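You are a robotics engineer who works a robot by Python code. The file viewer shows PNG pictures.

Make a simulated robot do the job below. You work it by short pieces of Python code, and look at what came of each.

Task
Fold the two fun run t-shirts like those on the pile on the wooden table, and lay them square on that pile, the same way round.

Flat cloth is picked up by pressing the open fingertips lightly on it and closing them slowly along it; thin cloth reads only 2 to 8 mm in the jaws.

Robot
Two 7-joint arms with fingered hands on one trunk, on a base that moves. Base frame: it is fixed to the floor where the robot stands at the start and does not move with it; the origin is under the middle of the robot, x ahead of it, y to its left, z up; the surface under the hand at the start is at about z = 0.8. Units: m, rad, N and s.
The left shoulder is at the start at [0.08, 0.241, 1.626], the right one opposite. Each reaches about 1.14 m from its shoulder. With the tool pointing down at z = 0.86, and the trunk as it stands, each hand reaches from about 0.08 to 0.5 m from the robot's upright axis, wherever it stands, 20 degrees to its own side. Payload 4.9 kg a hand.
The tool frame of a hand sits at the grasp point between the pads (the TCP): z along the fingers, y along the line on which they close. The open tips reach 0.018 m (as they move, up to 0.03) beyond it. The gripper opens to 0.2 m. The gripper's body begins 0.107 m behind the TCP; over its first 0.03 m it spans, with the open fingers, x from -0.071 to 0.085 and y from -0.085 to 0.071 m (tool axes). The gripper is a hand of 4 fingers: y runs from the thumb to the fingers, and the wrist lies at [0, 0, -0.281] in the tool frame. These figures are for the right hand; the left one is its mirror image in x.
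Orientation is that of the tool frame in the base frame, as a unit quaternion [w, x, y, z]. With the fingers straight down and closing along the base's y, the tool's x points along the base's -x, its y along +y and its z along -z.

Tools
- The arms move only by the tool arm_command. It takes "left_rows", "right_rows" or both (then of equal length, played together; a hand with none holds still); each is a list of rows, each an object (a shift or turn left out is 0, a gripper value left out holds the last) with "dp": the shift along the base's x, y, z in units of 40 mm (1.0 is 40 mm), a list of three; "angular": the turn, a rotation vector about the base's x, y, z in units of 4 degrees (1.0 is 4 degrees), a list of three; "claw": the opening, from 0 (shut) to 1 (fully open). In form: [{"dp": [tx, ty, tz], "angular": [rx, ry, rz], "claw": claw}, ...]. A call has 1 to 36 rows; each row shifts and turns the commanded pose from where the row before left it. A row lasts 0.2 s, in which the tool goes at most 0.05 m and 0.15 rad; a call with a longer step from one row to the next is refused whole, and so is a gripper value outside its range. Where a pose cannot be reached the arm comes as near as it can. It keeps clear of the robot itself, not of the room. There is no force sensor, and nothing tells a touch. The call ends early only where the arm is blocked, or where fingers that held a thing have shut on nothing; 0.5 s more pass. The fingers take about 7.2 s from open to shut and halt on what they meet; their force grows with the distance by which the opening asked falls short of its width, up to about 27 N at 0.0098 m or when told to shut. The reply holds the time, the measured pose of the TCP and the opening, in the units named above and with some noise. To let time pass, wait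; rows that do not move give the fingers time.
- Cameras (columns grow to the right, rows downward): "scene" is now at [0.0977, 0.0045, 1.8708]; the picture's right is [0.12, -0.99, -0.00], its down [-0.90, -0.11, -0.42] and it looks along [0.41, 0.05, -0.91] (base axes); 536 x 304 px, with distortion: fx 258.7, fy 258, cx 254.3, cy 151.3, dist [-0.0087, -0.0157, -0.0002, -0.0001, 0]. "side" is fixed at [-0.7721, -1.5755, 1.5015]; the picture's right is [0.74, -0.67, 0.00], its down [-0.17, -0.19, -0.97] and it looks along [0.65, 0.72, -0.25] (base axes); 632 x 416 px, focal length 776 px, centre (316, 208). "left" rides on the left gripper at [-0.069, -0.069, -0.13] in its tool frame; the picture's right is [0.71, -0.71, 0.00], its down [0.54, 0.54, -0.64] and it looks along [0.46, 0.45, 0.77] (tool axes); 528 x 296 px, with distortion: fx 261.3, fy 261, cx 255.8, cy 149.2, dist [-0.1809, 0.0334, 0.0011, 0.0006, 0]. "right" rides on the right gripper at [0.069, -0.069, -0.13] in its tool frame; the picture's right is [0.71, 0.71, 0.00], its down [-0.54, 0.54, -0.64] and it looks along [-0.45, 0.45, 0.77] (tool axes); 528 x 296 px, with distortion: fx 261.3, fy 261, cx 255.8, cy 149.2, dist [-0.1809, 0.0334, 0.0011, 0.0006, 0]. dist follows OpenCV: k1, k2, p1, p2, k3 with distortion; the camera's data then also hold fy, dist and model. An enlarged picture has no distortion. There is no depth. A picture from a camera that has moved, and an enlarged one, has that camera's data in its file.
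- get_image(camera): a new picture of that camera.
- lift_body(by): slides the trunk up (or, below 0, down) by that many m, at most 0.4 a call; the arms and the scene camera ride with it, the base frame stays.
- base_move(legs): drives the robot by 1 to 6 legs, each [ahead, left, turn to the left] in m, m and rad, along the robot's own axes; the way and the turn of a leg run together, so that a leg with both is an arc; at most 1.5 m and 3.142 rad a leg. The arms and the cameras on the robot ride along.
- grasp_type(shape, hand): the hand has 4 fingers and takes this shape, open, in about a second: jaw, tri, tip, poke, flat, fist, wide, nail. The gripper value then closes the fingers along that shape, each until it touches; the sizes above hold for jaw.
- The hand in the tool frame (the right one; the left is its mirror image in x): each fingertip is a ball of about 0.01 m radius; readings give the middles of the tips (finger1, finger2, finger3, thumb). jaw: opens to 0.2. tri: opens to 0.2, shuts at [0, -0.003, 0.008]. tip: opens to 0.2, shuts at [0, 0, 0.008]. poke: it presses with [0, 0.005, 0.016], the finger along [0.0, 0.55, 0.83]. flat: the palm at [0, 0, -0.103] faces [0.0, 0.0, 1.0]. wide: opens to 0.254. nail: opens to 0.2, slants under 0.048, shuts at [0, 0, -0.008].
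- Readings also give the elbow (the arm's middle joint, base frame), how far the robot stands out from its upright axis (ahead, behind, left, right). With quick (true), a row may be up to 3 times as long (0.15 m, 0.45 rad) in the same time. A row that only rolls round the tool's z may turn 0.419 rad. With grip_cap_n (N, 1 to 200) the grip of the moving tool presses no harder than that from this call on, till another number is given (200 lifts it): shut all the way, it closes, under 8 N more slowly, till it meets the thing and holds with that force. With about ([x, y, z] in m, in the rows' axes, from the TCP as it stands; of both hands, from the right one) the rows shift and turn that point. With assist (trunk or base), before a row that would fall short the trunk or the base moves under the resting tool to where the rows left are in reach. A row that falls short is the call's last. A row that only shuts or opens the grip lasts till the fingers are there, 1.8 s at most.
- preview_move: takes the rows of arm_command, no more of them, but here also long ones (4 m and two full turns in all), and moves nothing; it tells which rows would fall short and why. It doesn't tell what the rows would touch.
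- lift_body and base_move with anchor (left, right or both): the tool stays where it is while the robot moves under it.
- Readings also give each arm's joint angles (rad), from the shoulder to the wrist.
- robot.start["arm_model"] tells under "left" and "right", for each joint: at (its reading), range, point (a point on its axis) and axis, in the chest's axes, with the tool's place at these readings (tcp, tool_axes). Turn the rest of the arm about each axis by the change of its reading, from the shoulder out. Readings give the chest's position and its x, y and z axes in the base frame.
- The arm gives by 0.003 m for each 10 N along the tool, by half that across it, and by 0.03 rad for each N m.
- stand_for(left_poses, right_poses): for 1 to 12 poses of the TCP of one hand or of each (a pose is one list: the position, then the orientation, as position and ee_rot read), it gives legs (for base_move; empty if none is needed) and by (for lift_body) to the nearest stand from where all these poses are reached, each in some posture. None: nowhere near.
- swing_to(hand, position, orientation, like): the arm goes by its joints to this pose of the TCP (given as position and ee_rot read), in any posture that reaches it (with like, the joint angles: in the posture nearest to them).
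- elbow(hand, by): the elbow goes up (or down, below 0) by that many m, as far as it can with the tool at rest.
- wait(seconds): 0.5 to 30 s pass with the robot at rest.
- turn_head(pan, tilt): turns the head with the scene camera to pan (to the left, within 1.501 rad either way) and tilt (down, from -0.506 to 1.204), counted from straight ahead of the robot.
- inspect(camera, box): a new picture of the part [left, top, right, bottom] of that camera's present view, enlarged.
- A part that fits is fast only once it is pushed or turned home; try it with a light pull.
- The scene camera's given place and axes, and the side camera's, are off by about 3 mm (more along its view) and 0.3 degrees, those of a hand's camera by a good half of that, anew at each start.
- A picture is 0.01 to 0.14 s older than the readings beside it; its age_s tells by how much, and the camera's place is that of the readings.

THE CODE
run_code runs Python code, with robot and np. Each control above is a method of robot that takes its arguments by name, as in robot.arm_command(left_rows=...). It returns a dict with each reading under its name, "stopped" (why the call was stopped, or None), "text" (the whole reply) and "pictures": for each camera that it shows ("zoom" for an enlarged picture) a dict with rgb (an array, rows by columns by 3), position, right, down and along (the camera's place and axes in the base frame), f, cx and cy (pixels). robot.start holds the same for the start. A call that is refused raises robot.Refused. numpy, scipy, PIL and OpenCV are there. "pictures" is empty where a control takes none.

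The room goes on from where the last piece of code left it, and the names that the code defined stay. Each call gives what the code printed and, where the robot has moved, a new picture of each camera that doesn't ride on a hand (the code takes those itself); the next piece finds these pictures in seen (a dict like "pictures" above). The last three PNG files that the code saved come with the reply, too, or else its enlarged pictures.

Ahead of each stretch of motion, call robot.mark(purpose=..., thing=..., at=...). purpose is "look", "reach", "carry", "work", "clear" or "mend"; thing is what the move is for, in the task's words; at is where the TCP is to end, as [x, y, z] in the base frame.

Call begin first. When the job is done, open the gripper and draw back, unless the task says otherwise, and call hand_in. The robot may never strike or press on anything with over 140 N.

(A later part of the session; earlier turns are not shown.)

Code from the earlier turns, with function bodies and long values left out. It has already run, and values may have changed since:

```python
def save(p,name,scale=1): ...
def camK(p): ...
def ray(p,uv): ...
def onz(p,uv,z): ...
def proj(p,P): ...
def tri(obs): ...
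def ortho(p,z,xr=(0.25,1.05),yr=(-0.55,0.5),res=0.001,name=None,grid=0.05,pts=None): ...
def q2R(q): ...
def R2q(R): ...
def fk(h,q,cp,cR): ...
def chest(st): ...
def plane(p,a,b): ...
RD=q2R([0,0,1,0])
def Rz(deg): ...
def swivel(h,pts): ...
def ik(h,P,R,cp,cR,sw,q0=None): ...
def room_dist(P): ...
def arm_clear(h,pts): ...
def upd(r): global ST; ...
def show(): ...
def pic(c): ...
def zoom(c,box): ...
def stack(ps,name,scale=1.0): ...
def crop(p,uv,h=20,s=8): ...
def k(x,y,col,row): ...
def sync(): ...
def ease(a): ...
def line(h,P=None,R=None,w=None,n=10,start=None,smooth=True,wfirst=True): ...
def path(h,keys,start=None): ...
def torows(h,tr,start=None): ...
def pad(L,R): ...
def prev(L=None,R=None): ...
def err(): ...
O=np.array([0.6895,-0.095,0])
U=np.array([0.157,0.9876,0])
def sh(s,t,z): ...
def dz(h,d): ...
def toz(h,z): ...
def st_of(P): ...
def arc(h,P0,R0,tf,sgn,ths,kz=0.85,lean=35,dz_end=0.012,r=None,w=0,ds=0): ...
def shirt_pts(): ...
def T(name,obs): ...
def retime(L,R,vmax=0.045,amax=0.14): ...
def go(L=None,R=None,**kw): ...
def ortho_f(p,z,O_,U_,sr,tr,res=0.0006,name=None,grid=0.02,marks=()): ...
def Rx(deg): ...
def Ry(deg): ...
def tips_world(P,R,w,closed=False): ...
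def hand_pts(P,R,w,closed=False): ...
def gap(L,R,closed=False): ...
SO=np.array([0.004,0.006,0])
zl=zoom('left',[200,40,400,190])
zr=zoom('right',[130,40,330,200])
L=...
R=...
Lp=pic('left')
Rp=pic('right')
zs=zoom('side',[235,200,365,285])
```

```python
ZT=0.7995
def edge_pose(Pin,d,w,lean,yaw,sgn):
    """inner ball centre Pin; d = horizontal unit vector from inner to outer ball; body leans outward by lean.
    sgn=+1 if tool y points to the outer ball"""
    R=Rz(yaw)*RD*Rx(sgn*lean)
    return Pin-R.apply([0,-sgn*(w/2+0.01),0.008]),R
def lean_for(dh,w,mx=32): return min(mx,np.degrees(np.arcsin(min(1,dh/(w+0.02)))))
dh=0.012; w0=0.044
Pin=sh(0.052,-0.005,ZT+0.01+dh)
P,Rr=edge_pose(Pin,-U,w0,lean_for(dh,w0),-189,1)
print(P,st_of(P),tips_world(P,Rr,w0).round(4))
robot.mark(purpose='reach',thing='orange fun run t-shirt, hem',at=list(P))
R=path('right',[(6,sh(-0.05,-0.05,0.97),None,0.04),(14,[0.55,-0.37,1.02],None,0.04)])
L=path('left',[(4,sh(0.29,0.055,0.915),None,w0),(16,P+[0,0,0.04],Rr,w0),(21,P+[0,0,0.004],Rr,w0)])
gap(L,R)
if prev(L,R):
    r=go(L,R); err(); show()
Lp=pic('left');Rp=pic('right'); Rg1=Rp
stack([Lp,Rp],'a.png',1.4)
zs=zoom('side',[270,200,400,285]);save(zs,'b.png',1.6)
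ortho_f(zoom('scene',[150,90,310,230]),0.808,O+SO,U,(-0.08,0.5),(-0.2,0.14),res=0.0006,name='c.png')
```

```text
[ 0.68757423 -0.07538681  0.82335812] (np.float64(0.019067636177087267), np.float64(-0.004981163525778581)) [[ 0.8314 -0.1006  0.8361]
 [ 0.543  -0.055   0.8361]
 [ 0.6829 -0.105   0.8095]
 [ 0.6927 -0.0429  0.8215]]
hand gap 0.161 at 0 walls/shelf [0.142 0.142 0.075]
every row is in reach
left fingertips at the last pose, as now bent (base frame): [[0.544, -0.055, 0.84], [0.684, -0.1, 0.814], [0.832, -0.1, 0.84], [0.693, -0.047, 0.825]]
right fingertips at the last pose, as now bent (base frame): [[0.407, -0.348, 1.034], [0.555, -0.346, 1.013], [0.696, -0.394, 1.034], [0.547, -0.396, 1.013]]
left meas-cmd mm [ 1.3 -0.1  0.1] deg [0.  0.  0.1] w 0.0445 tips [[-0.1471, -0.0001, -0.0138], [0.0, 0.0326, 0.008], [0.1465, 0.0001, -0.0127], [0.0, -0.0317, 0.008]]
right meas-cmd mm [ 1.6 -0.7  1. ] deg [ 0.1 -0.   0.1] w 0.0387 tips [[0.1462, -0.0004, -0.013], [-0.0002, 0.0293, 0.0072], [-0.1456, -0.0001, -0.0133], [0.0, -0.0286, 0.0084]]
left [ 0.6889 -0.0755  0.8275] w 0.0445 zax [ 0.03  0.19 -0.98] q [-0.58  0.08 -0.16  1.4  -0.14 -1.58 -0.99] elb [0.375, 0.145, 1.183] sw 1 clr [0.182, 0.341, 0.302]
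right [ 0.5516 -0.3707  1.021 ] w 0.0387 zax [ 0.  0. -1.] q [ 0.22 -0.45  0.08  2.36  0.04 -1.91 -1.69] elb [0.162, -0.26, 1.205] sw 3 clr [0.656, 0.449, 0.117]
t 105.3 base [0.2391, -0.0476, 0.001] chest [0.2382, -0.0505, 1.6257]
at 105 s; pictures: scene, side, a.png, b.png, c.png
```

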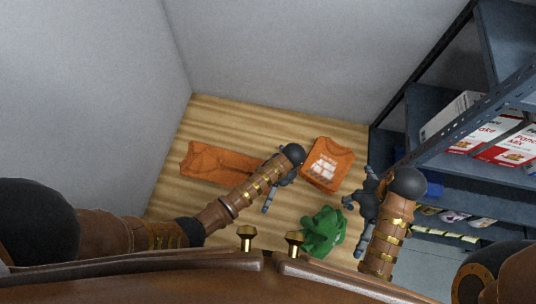

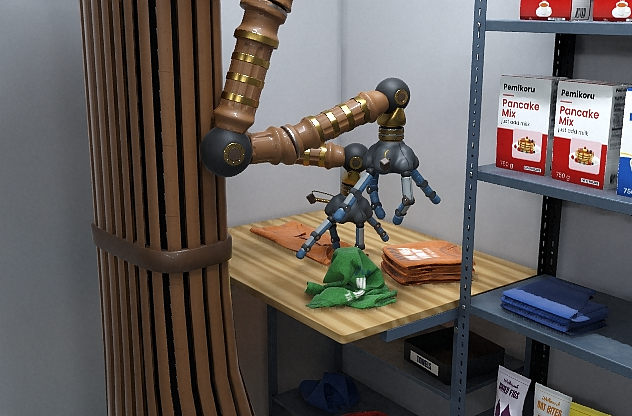

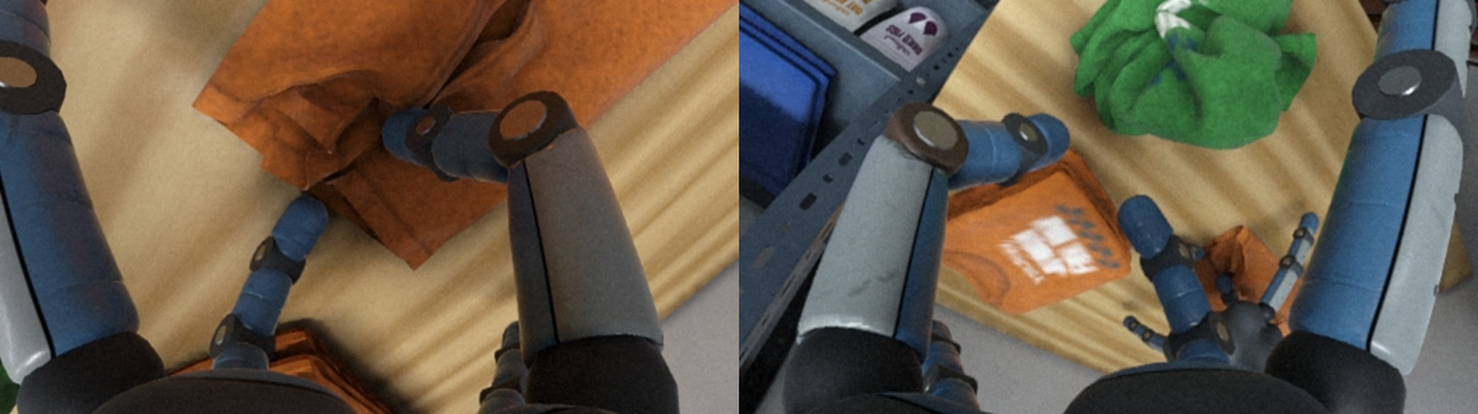

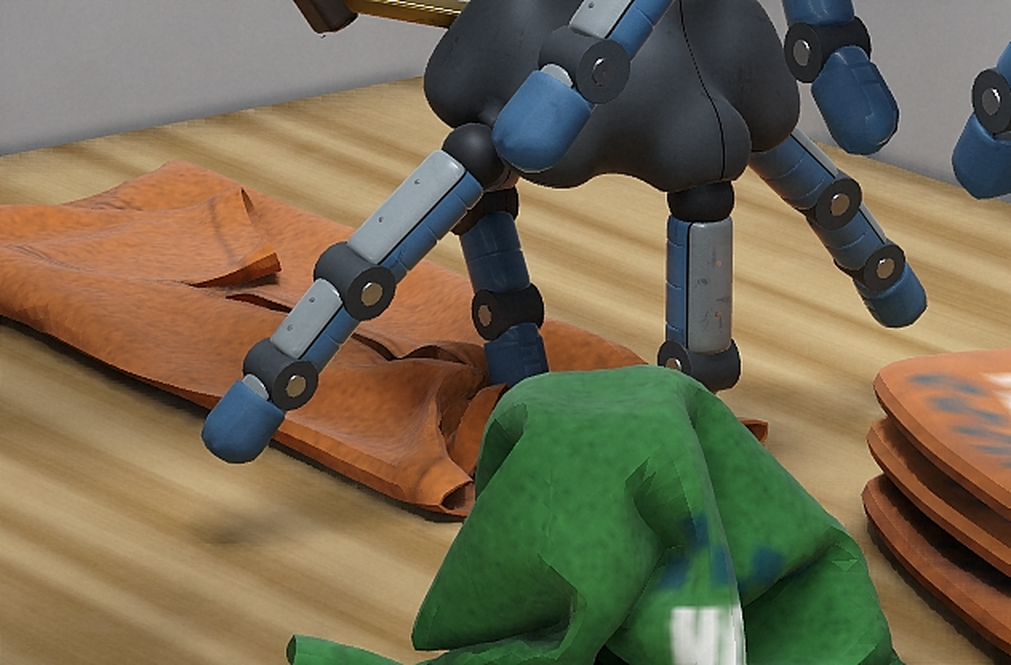

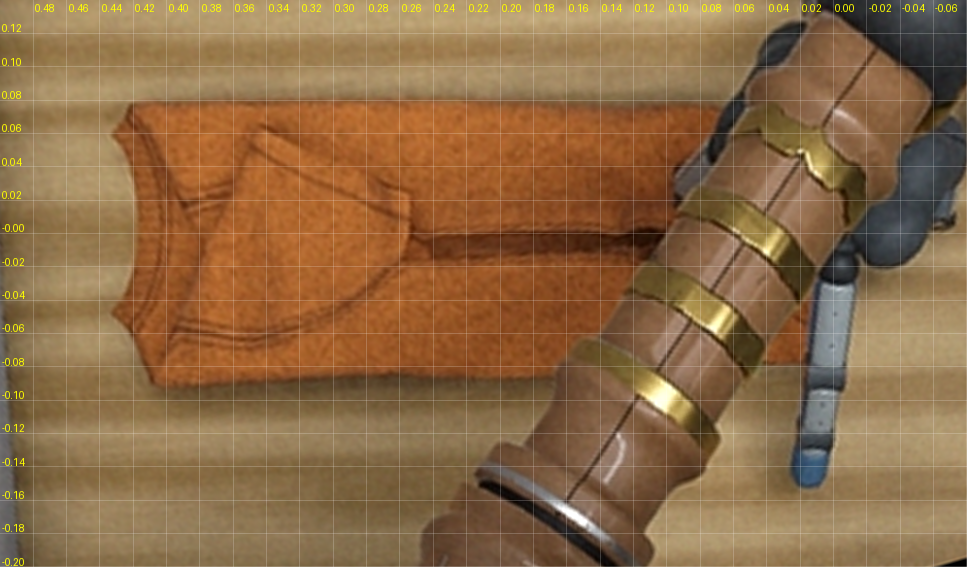

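```python
def close_edge(h,Pin,d,w0,dh,yaw,sgn,wend=0.004,mx=30,inshift=0.0):
    out=[]; n=int(np.ceil((w0-wend)/0.0055))
    for i in range(1,n+1):
        w=max(wend,w0-0.0055*i)
        P,Rr=edge_pose(Pin+d*inshift*i/n,d,w,lean_for(dh,w,mx),yaw,sgn); out.append([P,Rr,0])
    return out+[out[-1]]*3
dh=0.008
Pin=sh(0.052,-0.003,ZT+0.01+dh-0.0018)
P,Rr=edge_pose(Pin,-U,w0,lean_for(dh,w0),-189,1)
r=go(line('left',P,Rr,w0,n=3)); err()
A=zoom('left',[130,20,400,200])
r=go(close_edge('left',Pin,-U,w0,dh,-189,1)); err()
stack([A,zoom('left',[130,20,400,200])],'a.png',1.4)
zs=zoom('side',[270,200,400,285]);save(zs,'b.png',1.6)
```

```text
left meas-cmd mm [ 1.2 -0.7  1.7] deg [-0.1 -0.   0.1] w 0.0451 tips [[-0.1471, -0.0001, -0.0138], [-0.0012, 0.0304, 0.0067], [0.1465, 0.0001, -0.0127], [0.0, -0.0317, 0.008]]
right meas-cmd mm [ 1.3 -0.8  0.9] deg [ 0.1 -0.   0.1] w 0.0387 tips [[0.1462, -0.0004, -0.013], [-0.0002, 0.0293, 0.0072], [-0.1456, -0.0001, -0.0133], [0.0, -0.0286, 0.0084]]
left meas-cmd mm [ 1.2 -0.2  1.5] deg [-0.1  0.   0.2] w 0.0 tips [[-0.1291, -0.0003, -0.0007], [-0.0006, 0.0098, 0.0085], [0.1288, 0.0003, -0.0018], [0.0, -0.0109, 0.008]]
right meas-cmd mm [ 1.3 -0.8  1. ] deg [ 0.1 -0.   0.1] w 0.0387 tips [[0.1462, -0.0004, -0.013], [-0.0002, 0.0293, 0.0072], [-0.1456, -0.0001, -0.0133], [0.0, -0.0286, 0.0084]]
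at 109 s; pictures: scene, side, a.png, b.png
```

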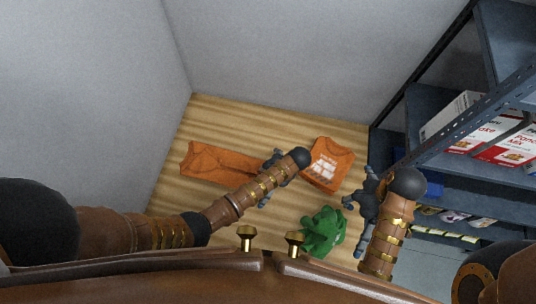

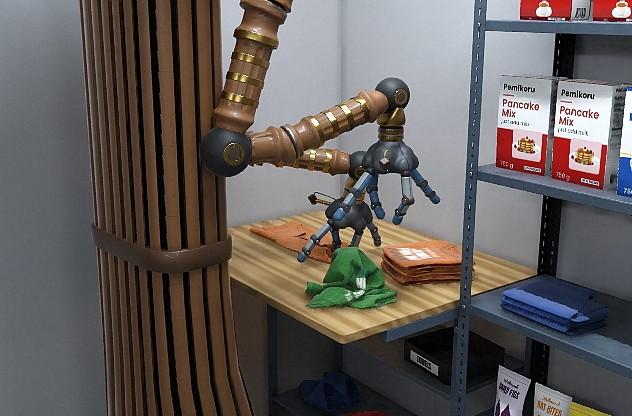

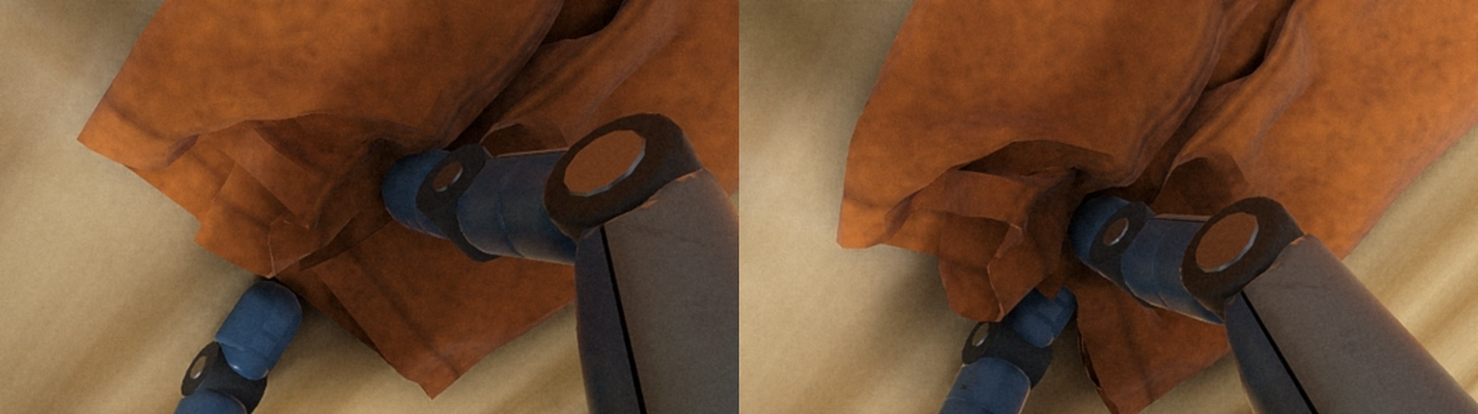

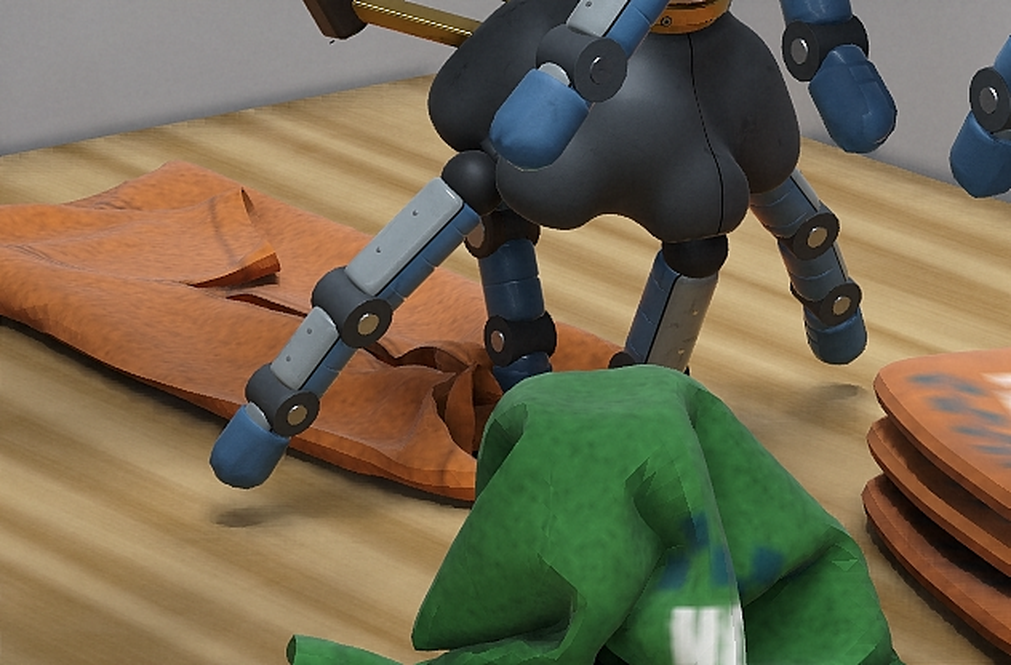

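```python
robot.mark(purpose='work',thing='orange fun run t-shirt, fold in half',at=list(sh(0.37,-0.005,0.86)))
Y=Rz(-189)*RD
L=path('left',[(4,sh(0.048,-0.004,0.86),Y*Rx(19),0),(9,sh(0.095,-0.005,0.93),Y*Rx(14),0),(13,sh(0.15,-0.005,0.965),Y*Rx(8),0)])
r=go(L); err()
stack([pic('left'),zoom('scene',[170,110,330,220])],'a.png',1.4)
zs=zoom('side',[240,170,400,285]);save(zs,'b.png',1.6)
```

```text
left meas-cmd mm [0.9 0.5 0.2] deg [ 0.1 -0.1  0. ] w 0.0 tips [[-0.115, -0.0003, 0.0059], [-0.0006, 0.0098, 0.0085], [0.1148, -0.0004, 0.0069], [0.0, -0.0109, 0.008]]
right meas-cmd mm [ 1.7 -0.4  1.1] deg [ 0.  -0.   0.1] w 0.0387 tips [[0.1462, -0.0004, -0.013], [-0.0002, 0.0293, 0.0072], [-0.1456, -0.0001, -0.0133], [0.0, -0.0286, 0.0084]]
at 113 s; pictures: scene, side, a.png, b.png
```

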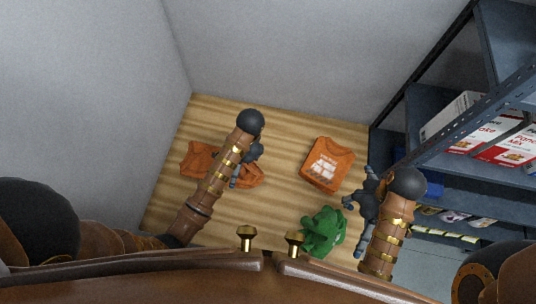

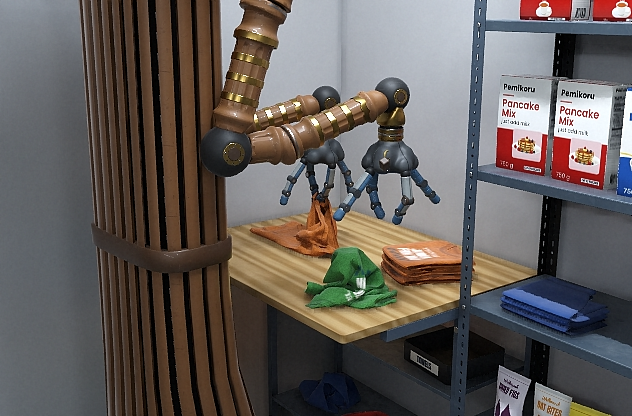

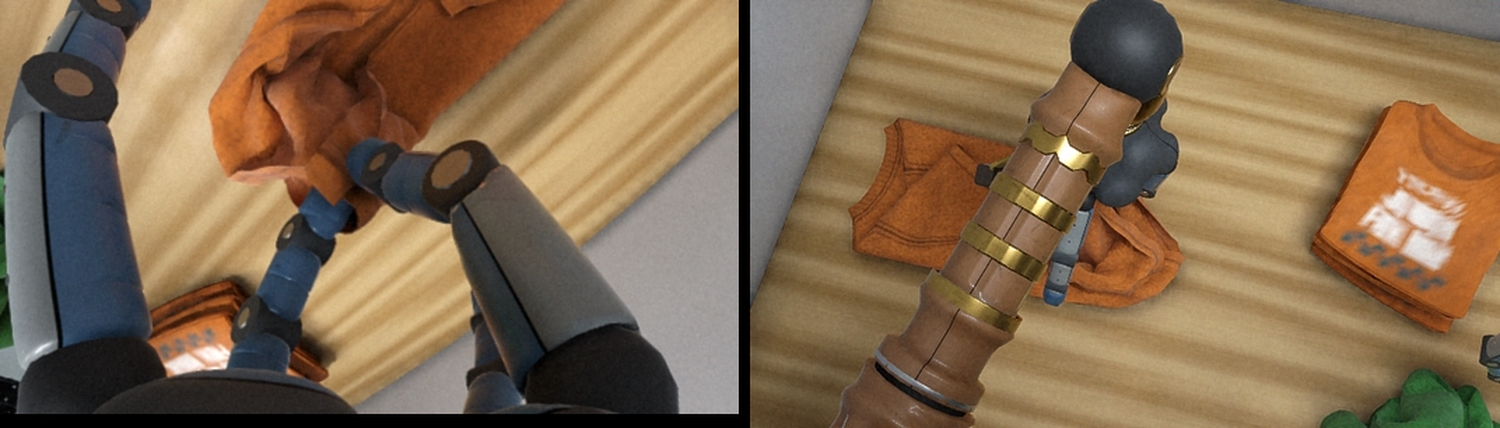

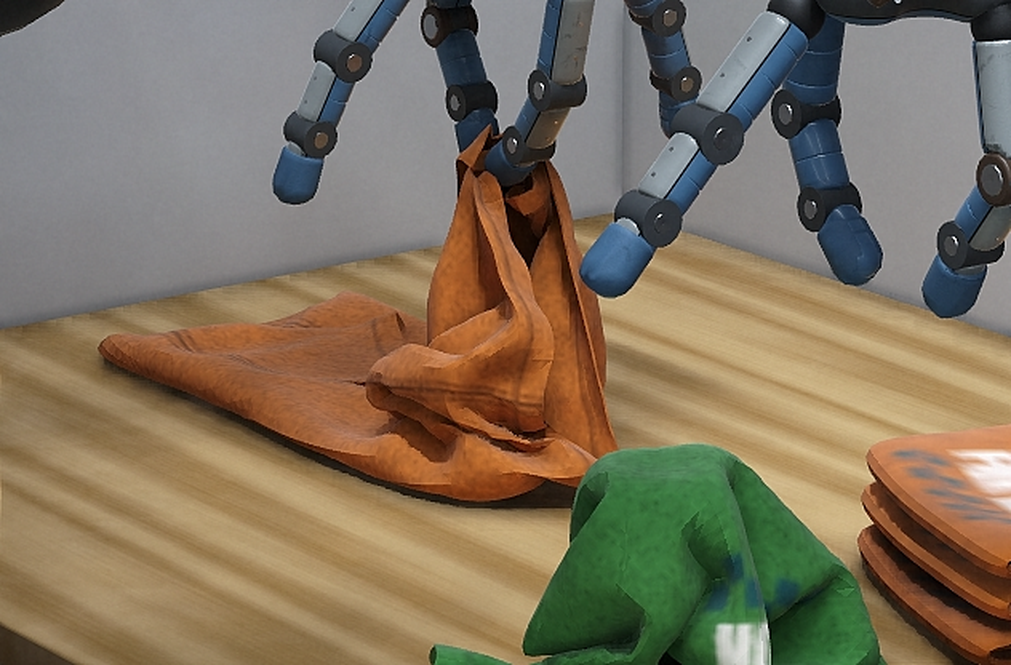

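```python
save(zoom('left',[130,0,330,170]),'a.png',1.8)
save(zoom('scene',[215,140,285,200]),'b.png',1.8)
save(zoom('right',[290,120,430,260]),'c.png',1.8)
```

```text
at 113 s; pictures: a.png, b.png, c.png
```

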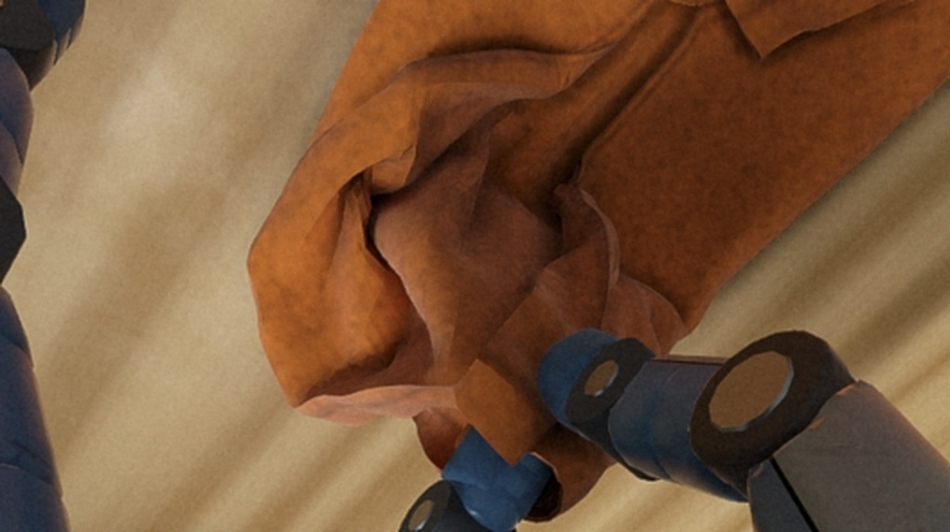

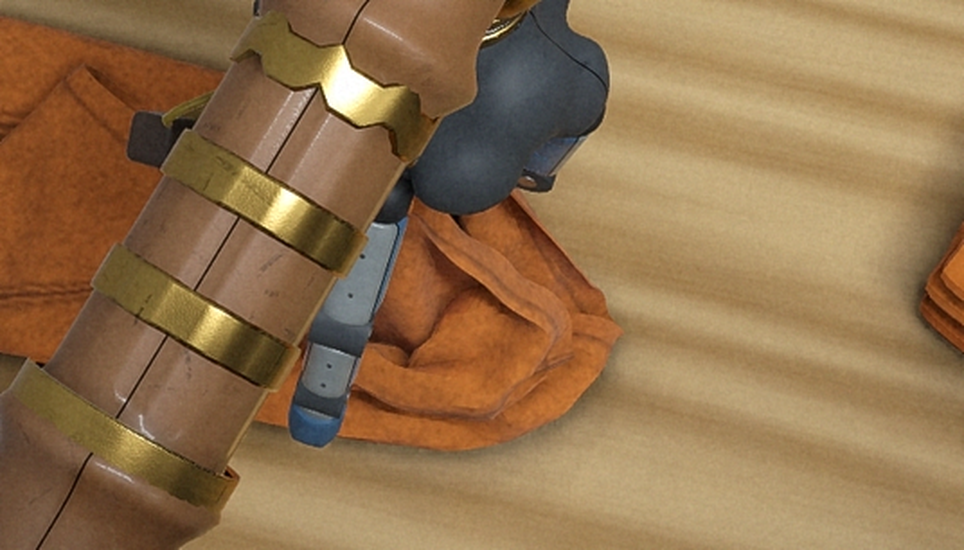

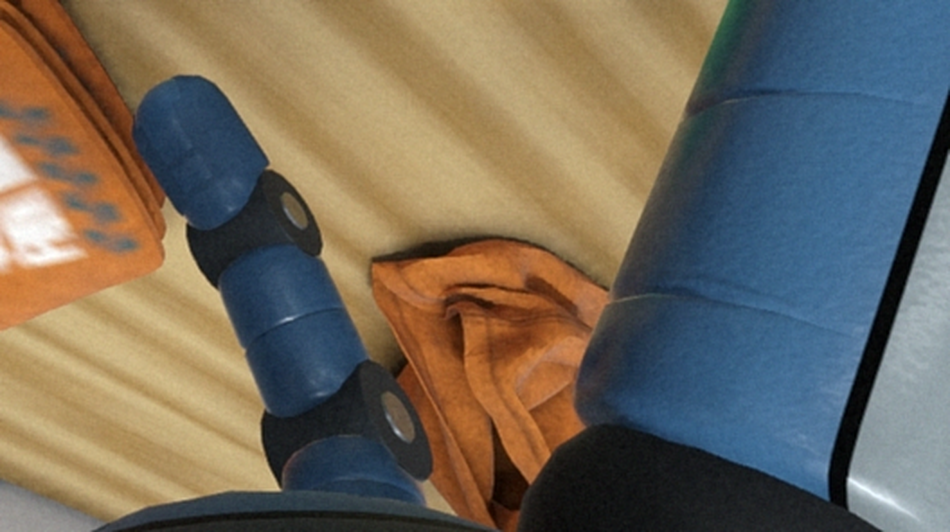

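```python
robot.mark(purpose='mend',thing='orange fun run t-shirt, lay the hem back',at=list(sh(0.01,0.07,0.86)))
L=path('left',[(6,sh(0.07,0.035,0.935),Y*Rx(6),0),(13,sh(0.012,0.075,0.862),Y*Rx(4),0)])
r=go(L); err()
Lp=pic('left')
stack([Lp,zoom('right',[200,120,430,260])],'a.png',1.4)
zs=zoom('side',[250,190,400,285]);save(zs,'b.png',1.6)
save(zoom('scene',[190,130,300,205]),'c.png',1.8)
```

```text
left meas-cmd mm [ 0.3 -0.4  0.2] deg [0.4 0.2 0.1] w 0.0 tips [[-0.115, -0.0003, 0.0059], [-0.0006, 0.0098, 0.0085], [0.1148, -0.0004, 0.0069], [0.0, -0.0109, 0.008]]
right meas-cmd mm [ 1.5 -0.8  0.9] deg [ 0.1 -0.   0.1] w 0.0387 tips [[0.1462, -0.0004, -0.013], [-0.0002, 0.0293, 0.0072], [-0.1456, -0.0001, -0.0133], [0.0, -0.0286, 0.0084]]
at 116 s; pictures: scene, side, a.png, b.png, c.png
```

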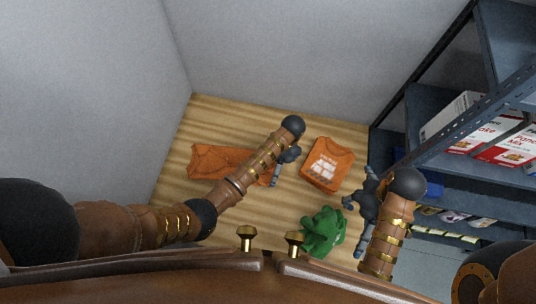

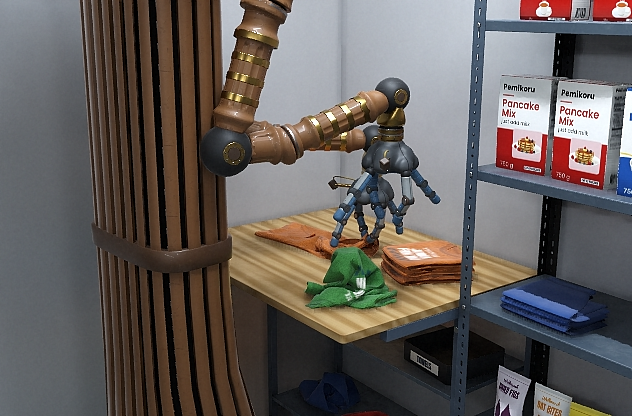

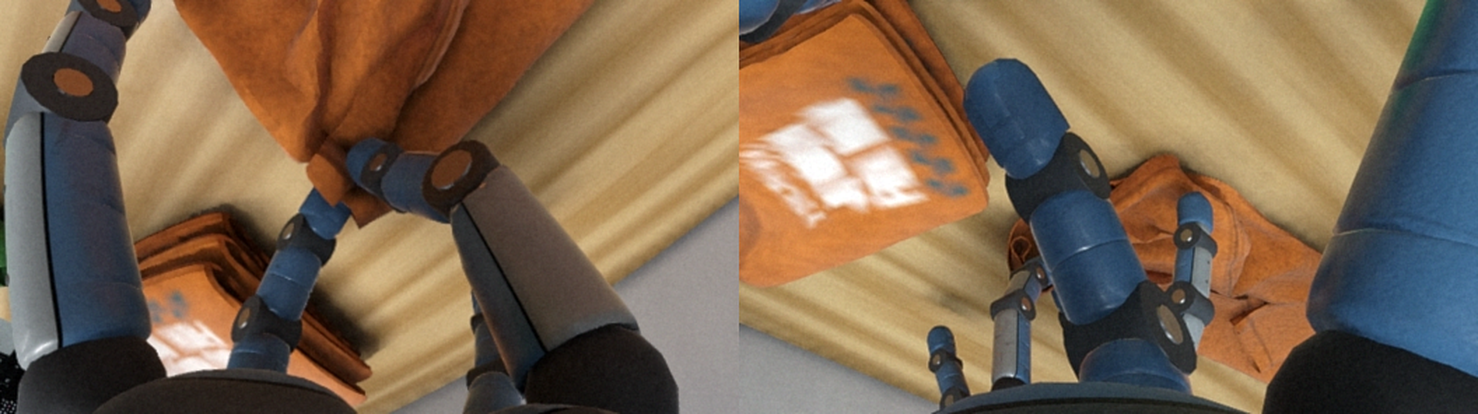

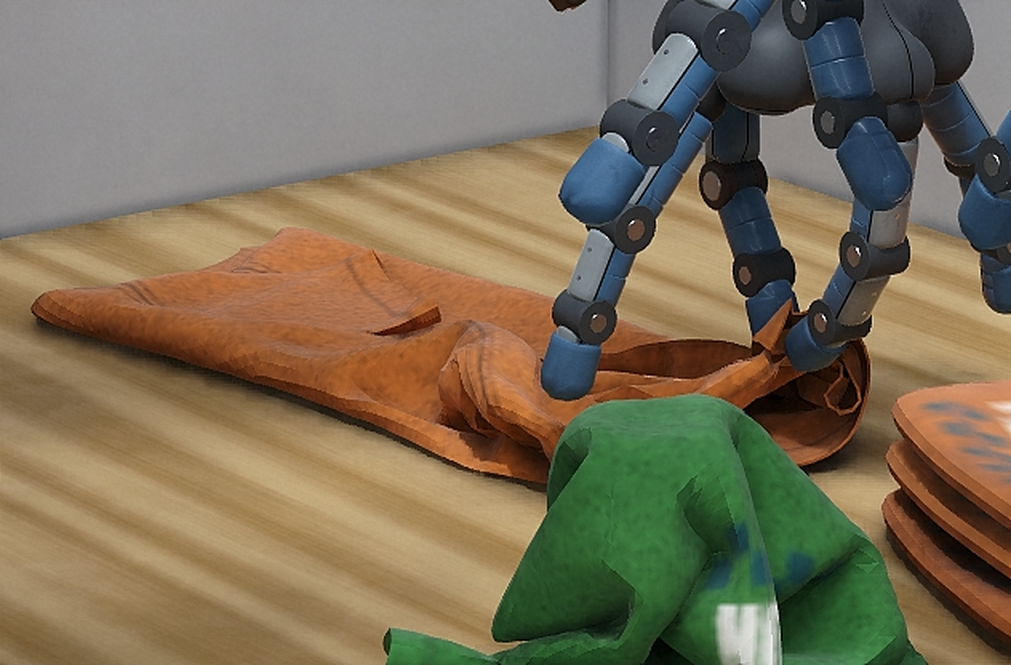

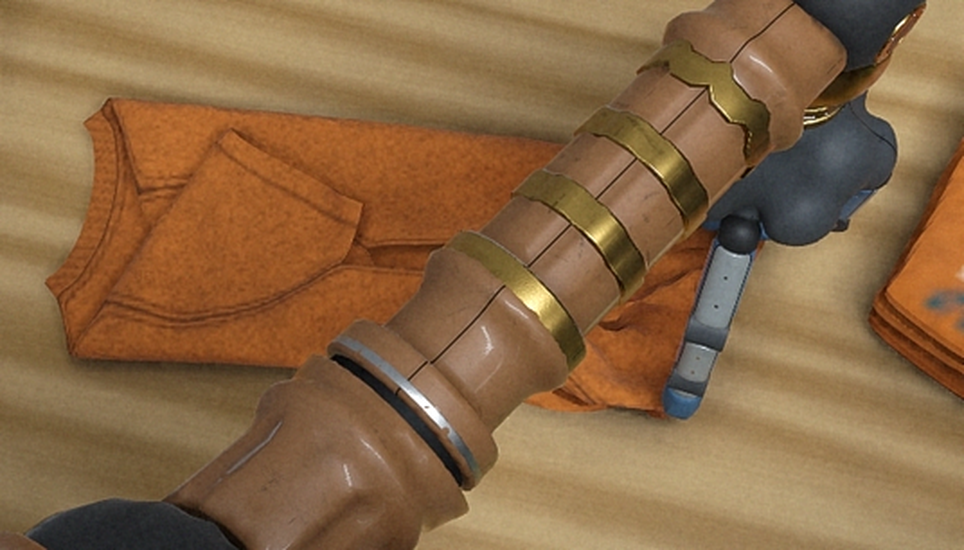

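```python
L=path('left',[(6,sh(0.004,0.04,0.836),Y*Rx(10),0),(13,sh(0.002,0.04,0.838),Y*Rx(10),0.04),(18,sh(0.0,0.04,0.90),Y*Rx(5),0.04),(28,sh(0.2,0.12,0.97),Y,0.04)])
r=go(L); err(); show()
Lp=pic('left')
stack([Lp,zoom('right',[200,120,430,260])],'a.png',1.4)
zs=zoom('side',[250,190,400,285]);save(zs,'b.png',1.6)
save(zoom('scene',[200,135,300,205]),'c.png',1.8)
```

```text
left meas-cmd mm [ 1.  -0.4  0.4] deg [-0.2  0.  -0.1] w 0.04 tips [[-0.1465, 0.0003, -0.0134], [-0.0003, 0.0289, 0.0076], [0.1464, -0.0001, -0.0129], [-0.0009, -0.0297, 0.0083]]
right meas-cmd mm [ 1.5 -0.2  1.1] deg [ 0.  -0.   0.1] w 0.0387 tips [[0.1462, -0.0004, -0.013], [-0.0002, 0.0293, 0.0072], [-0.1456, -0.0001, -0.0133], [0.0, -0.0286, 0.0084]]
left [0.8404 0.0833 0.9704] w 0.04 zax [-0. -0. -1.] q [-0.29  0.19  0.1   1.62 -0.02 -1.81 -1.54] elb [0.434, 0.161, 1.195] sw -1 clr [0.181, 0.2, 0.525]
right [ 0.5515 -0.3702  1.0211] w 0.0387 zax [ 0.  0. -1.] q [ 0.22 -0.45  0.08  2.36  0.04 -1.9  -1.69] elb [0.161, -0.259, 1.206] sw 3 clr [0.655, 0.449, 0.118]
t 123.1 base [0.2391, -0.0476, 0.001] chest [0.239, -0.0497, 1.6261]
at 123 s; pictures: scene, side, a.png, b.png, c.png
```

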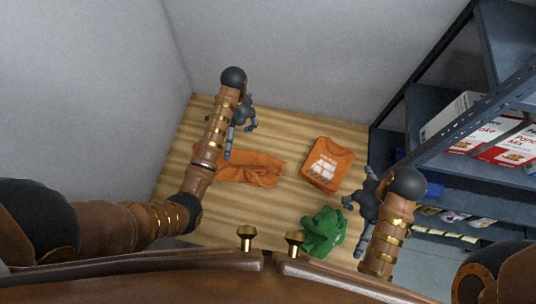

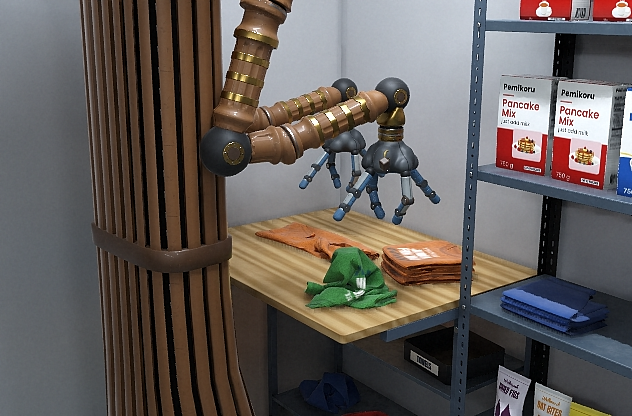

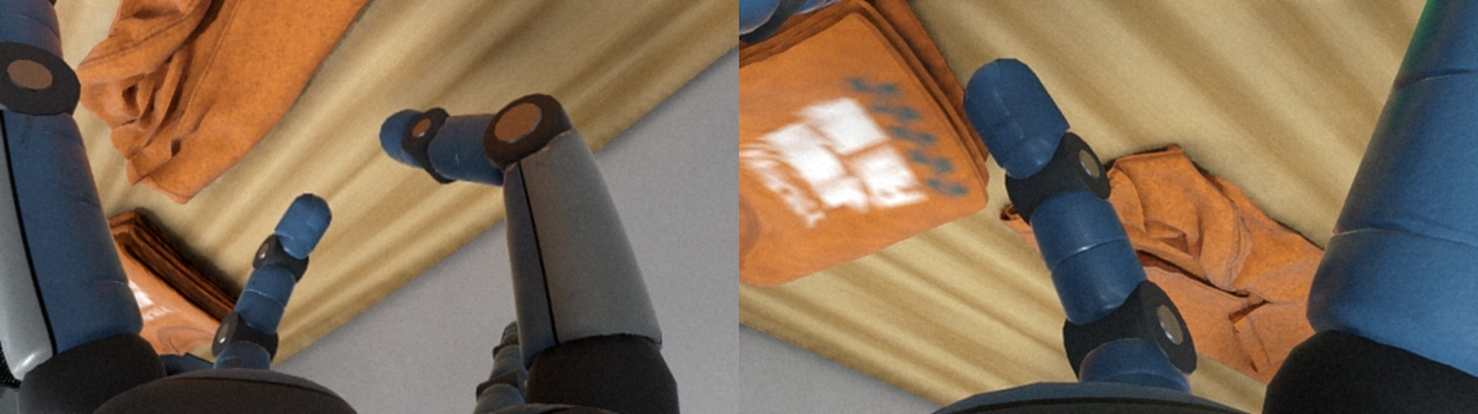

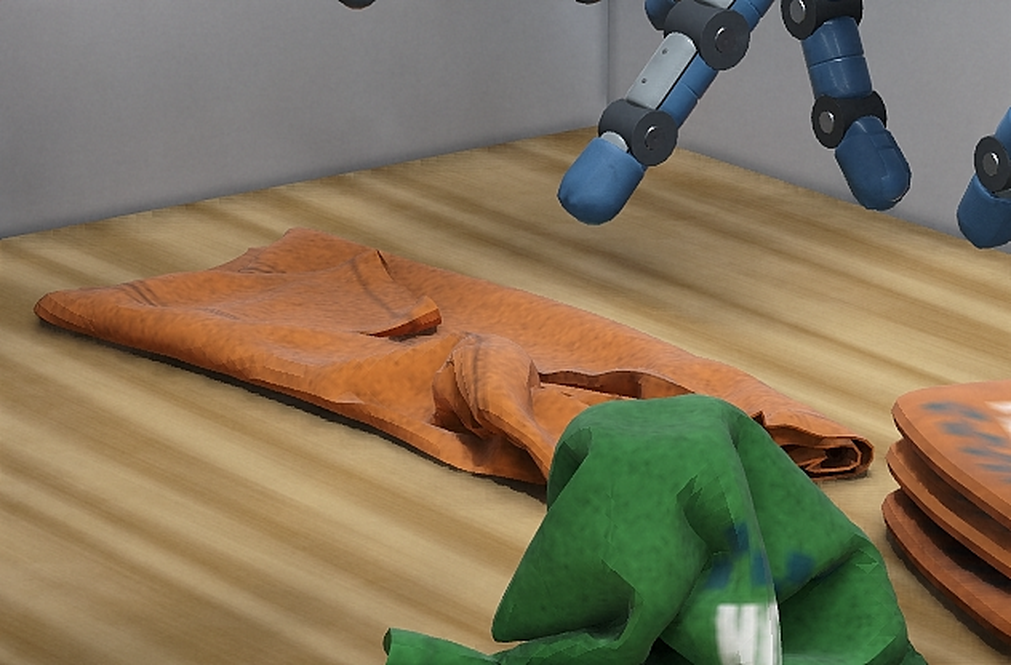

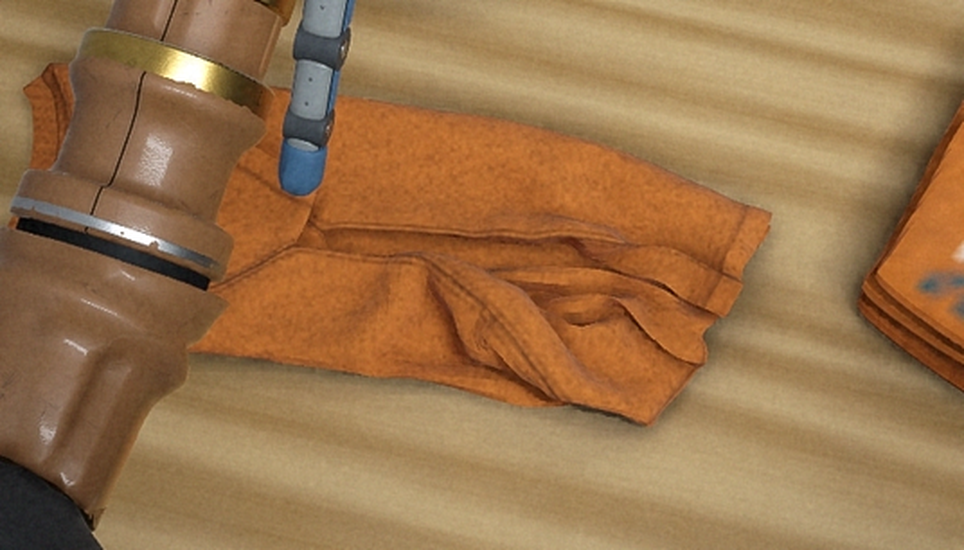

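```python
zc=zoom('scene',[235,148,290,195]); save(zc,'a.png',1.9)
zl=zoom('left',[40,0,220,160]); save(zl,'b.png',1.9)
ortho_f(zoom('scene',[180,130,310,210]),0.81,O+SO,U,(-0.1,0.46),(-0.16,0.16),res=0.00055,name='c.png')
```

```text
at 123 s; pictures: a.png, b.png, c.png
```

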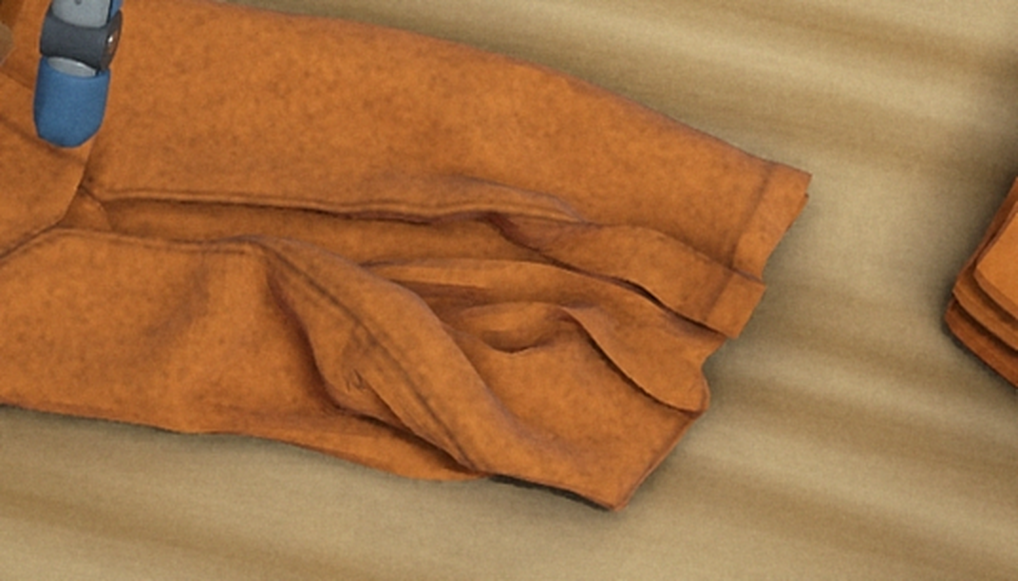

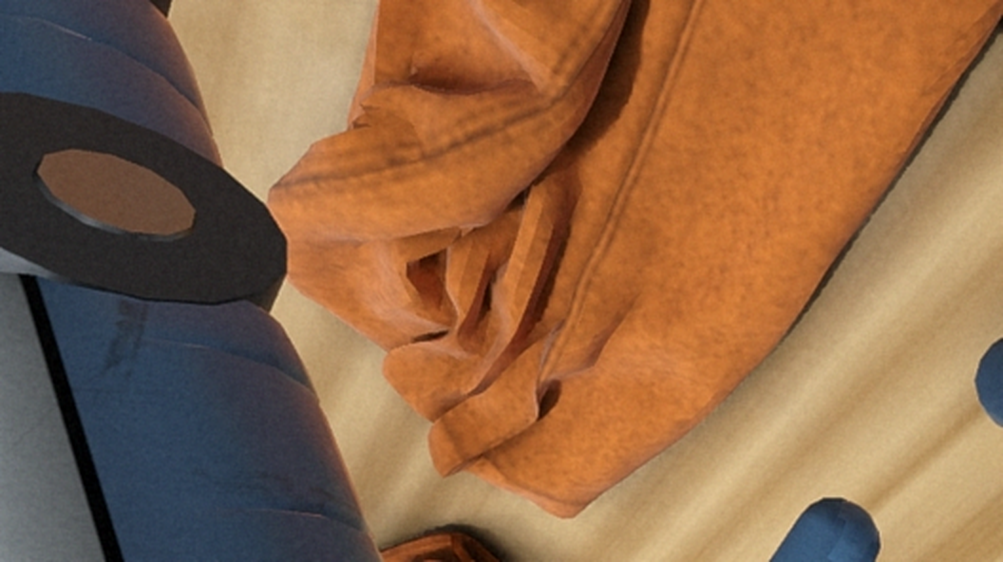

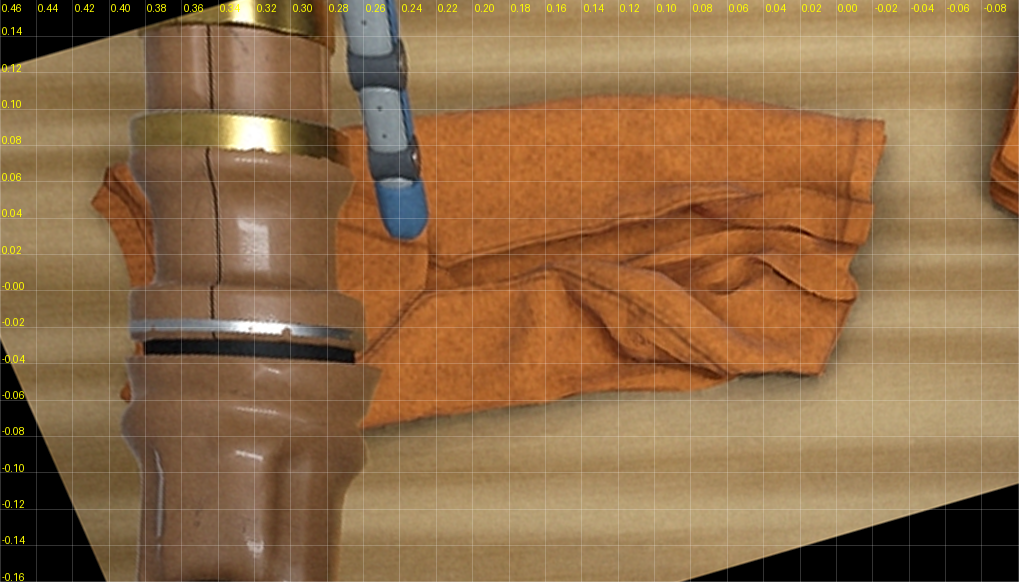

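```python
def dirv(deg): a=np.radians(deg); return np.array([np.cos(a),np.sin(a),0])
robot.mark(purpose='reach',thing='orange fun run t-shirt, two opposite corners of the strip',at=list(sh(0.375,-0.07,0.82)))
L=path('left',[(16,sh(0.365,-0.07,0.885),Rz(-140)*RD*Rx(-5),0.028)])
R=path('right',[(9,[0.70,-0.2,0.98],None,0.03),(16,sh(0.0,0.072,0.885),Rz(-12)*RD*Rx(-6),0.03)])
gap(L,R)
if prev(L,R):
    r=go(L,R); err(); show()
Lp=pic('left');Rp=pic('right')
stack([Lp,Rp],'a.png',1.4)
ortho_f(Lp,0.808,O,U,(0.25,0.52),(-0.16,0.1),res=0.0004,name='b.png')
ortho_f(Rp,0.808,O,U,(-0.1,0.17),(-0.08,0.18),res=0.0004,name='c.png')
```

```text
hand gap 0.244 at 15 walls/shelf [0.027 0.091 0.08 ]
every row is in reach
left fingertips at the last pose, as now bent (base frame): [[0.566, 0.183, 0.898], [0.698, 0.253, 0.88], [0.789, 0.371, 0.898], [0.66, 0.298, 0.874]]
right fingertips at the last pose, as now bent (base frame): [[0.619, -0.078, 0.899], [0.768, -0.078, 0.881], [0.904, -0.139, 0.899], [0.756, -0.135, 0.875]]
left meas-cmd mm [ 0.8 -0.1  0.2] deg [-0.2  0.2  0.2] w 0.0278 tips [[-0.1465, 0.0003, -0.0134], [-0.0001, 0.0232, 0.0085], [0.1464, -0.0001, -0.0129], [-0.0003, -0.0235, 0.008]]
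right meas-cmd mm [ 1.3 -0.1 -0.2] deg [-0.1  0.1  0.2] w 0.0304 tips [[0.1462, -0.0004, -0.013], [-0.0002, 0.0254, 0.0078], [-0.1456, -0.0001, -0.0133], [0.0002, -0.0245, 0.008]]
left [0.6785 0.2764 0.8852] w 0.0278 zax [ 0.05 -0.07 -1.  ] q [-0.11 -0.22  0.31  1.85  0.15 -1.59 -1.06] elb [0.255, 0.211, 1.181] sw 6 clr [0.073, 0.394, 0.689]
right [ 0.7619 -0.1064  0.8848] w 0.0304 zax [ 0.02  0.1  -0.99] q [ 0.    0.02 -0.34  1.62  0.09 -1.58 -1.02] elb [0.363, -0.276, 1.179] sw 1 clr [0.494, 0.265, 0.243]
t 127.5 base [0.2391, -0.0476, 0.001] chest [0.2392, -0.0481, 1.6256]
at 128 s; pictures: scene, side, a.png, b.png, c.png
```

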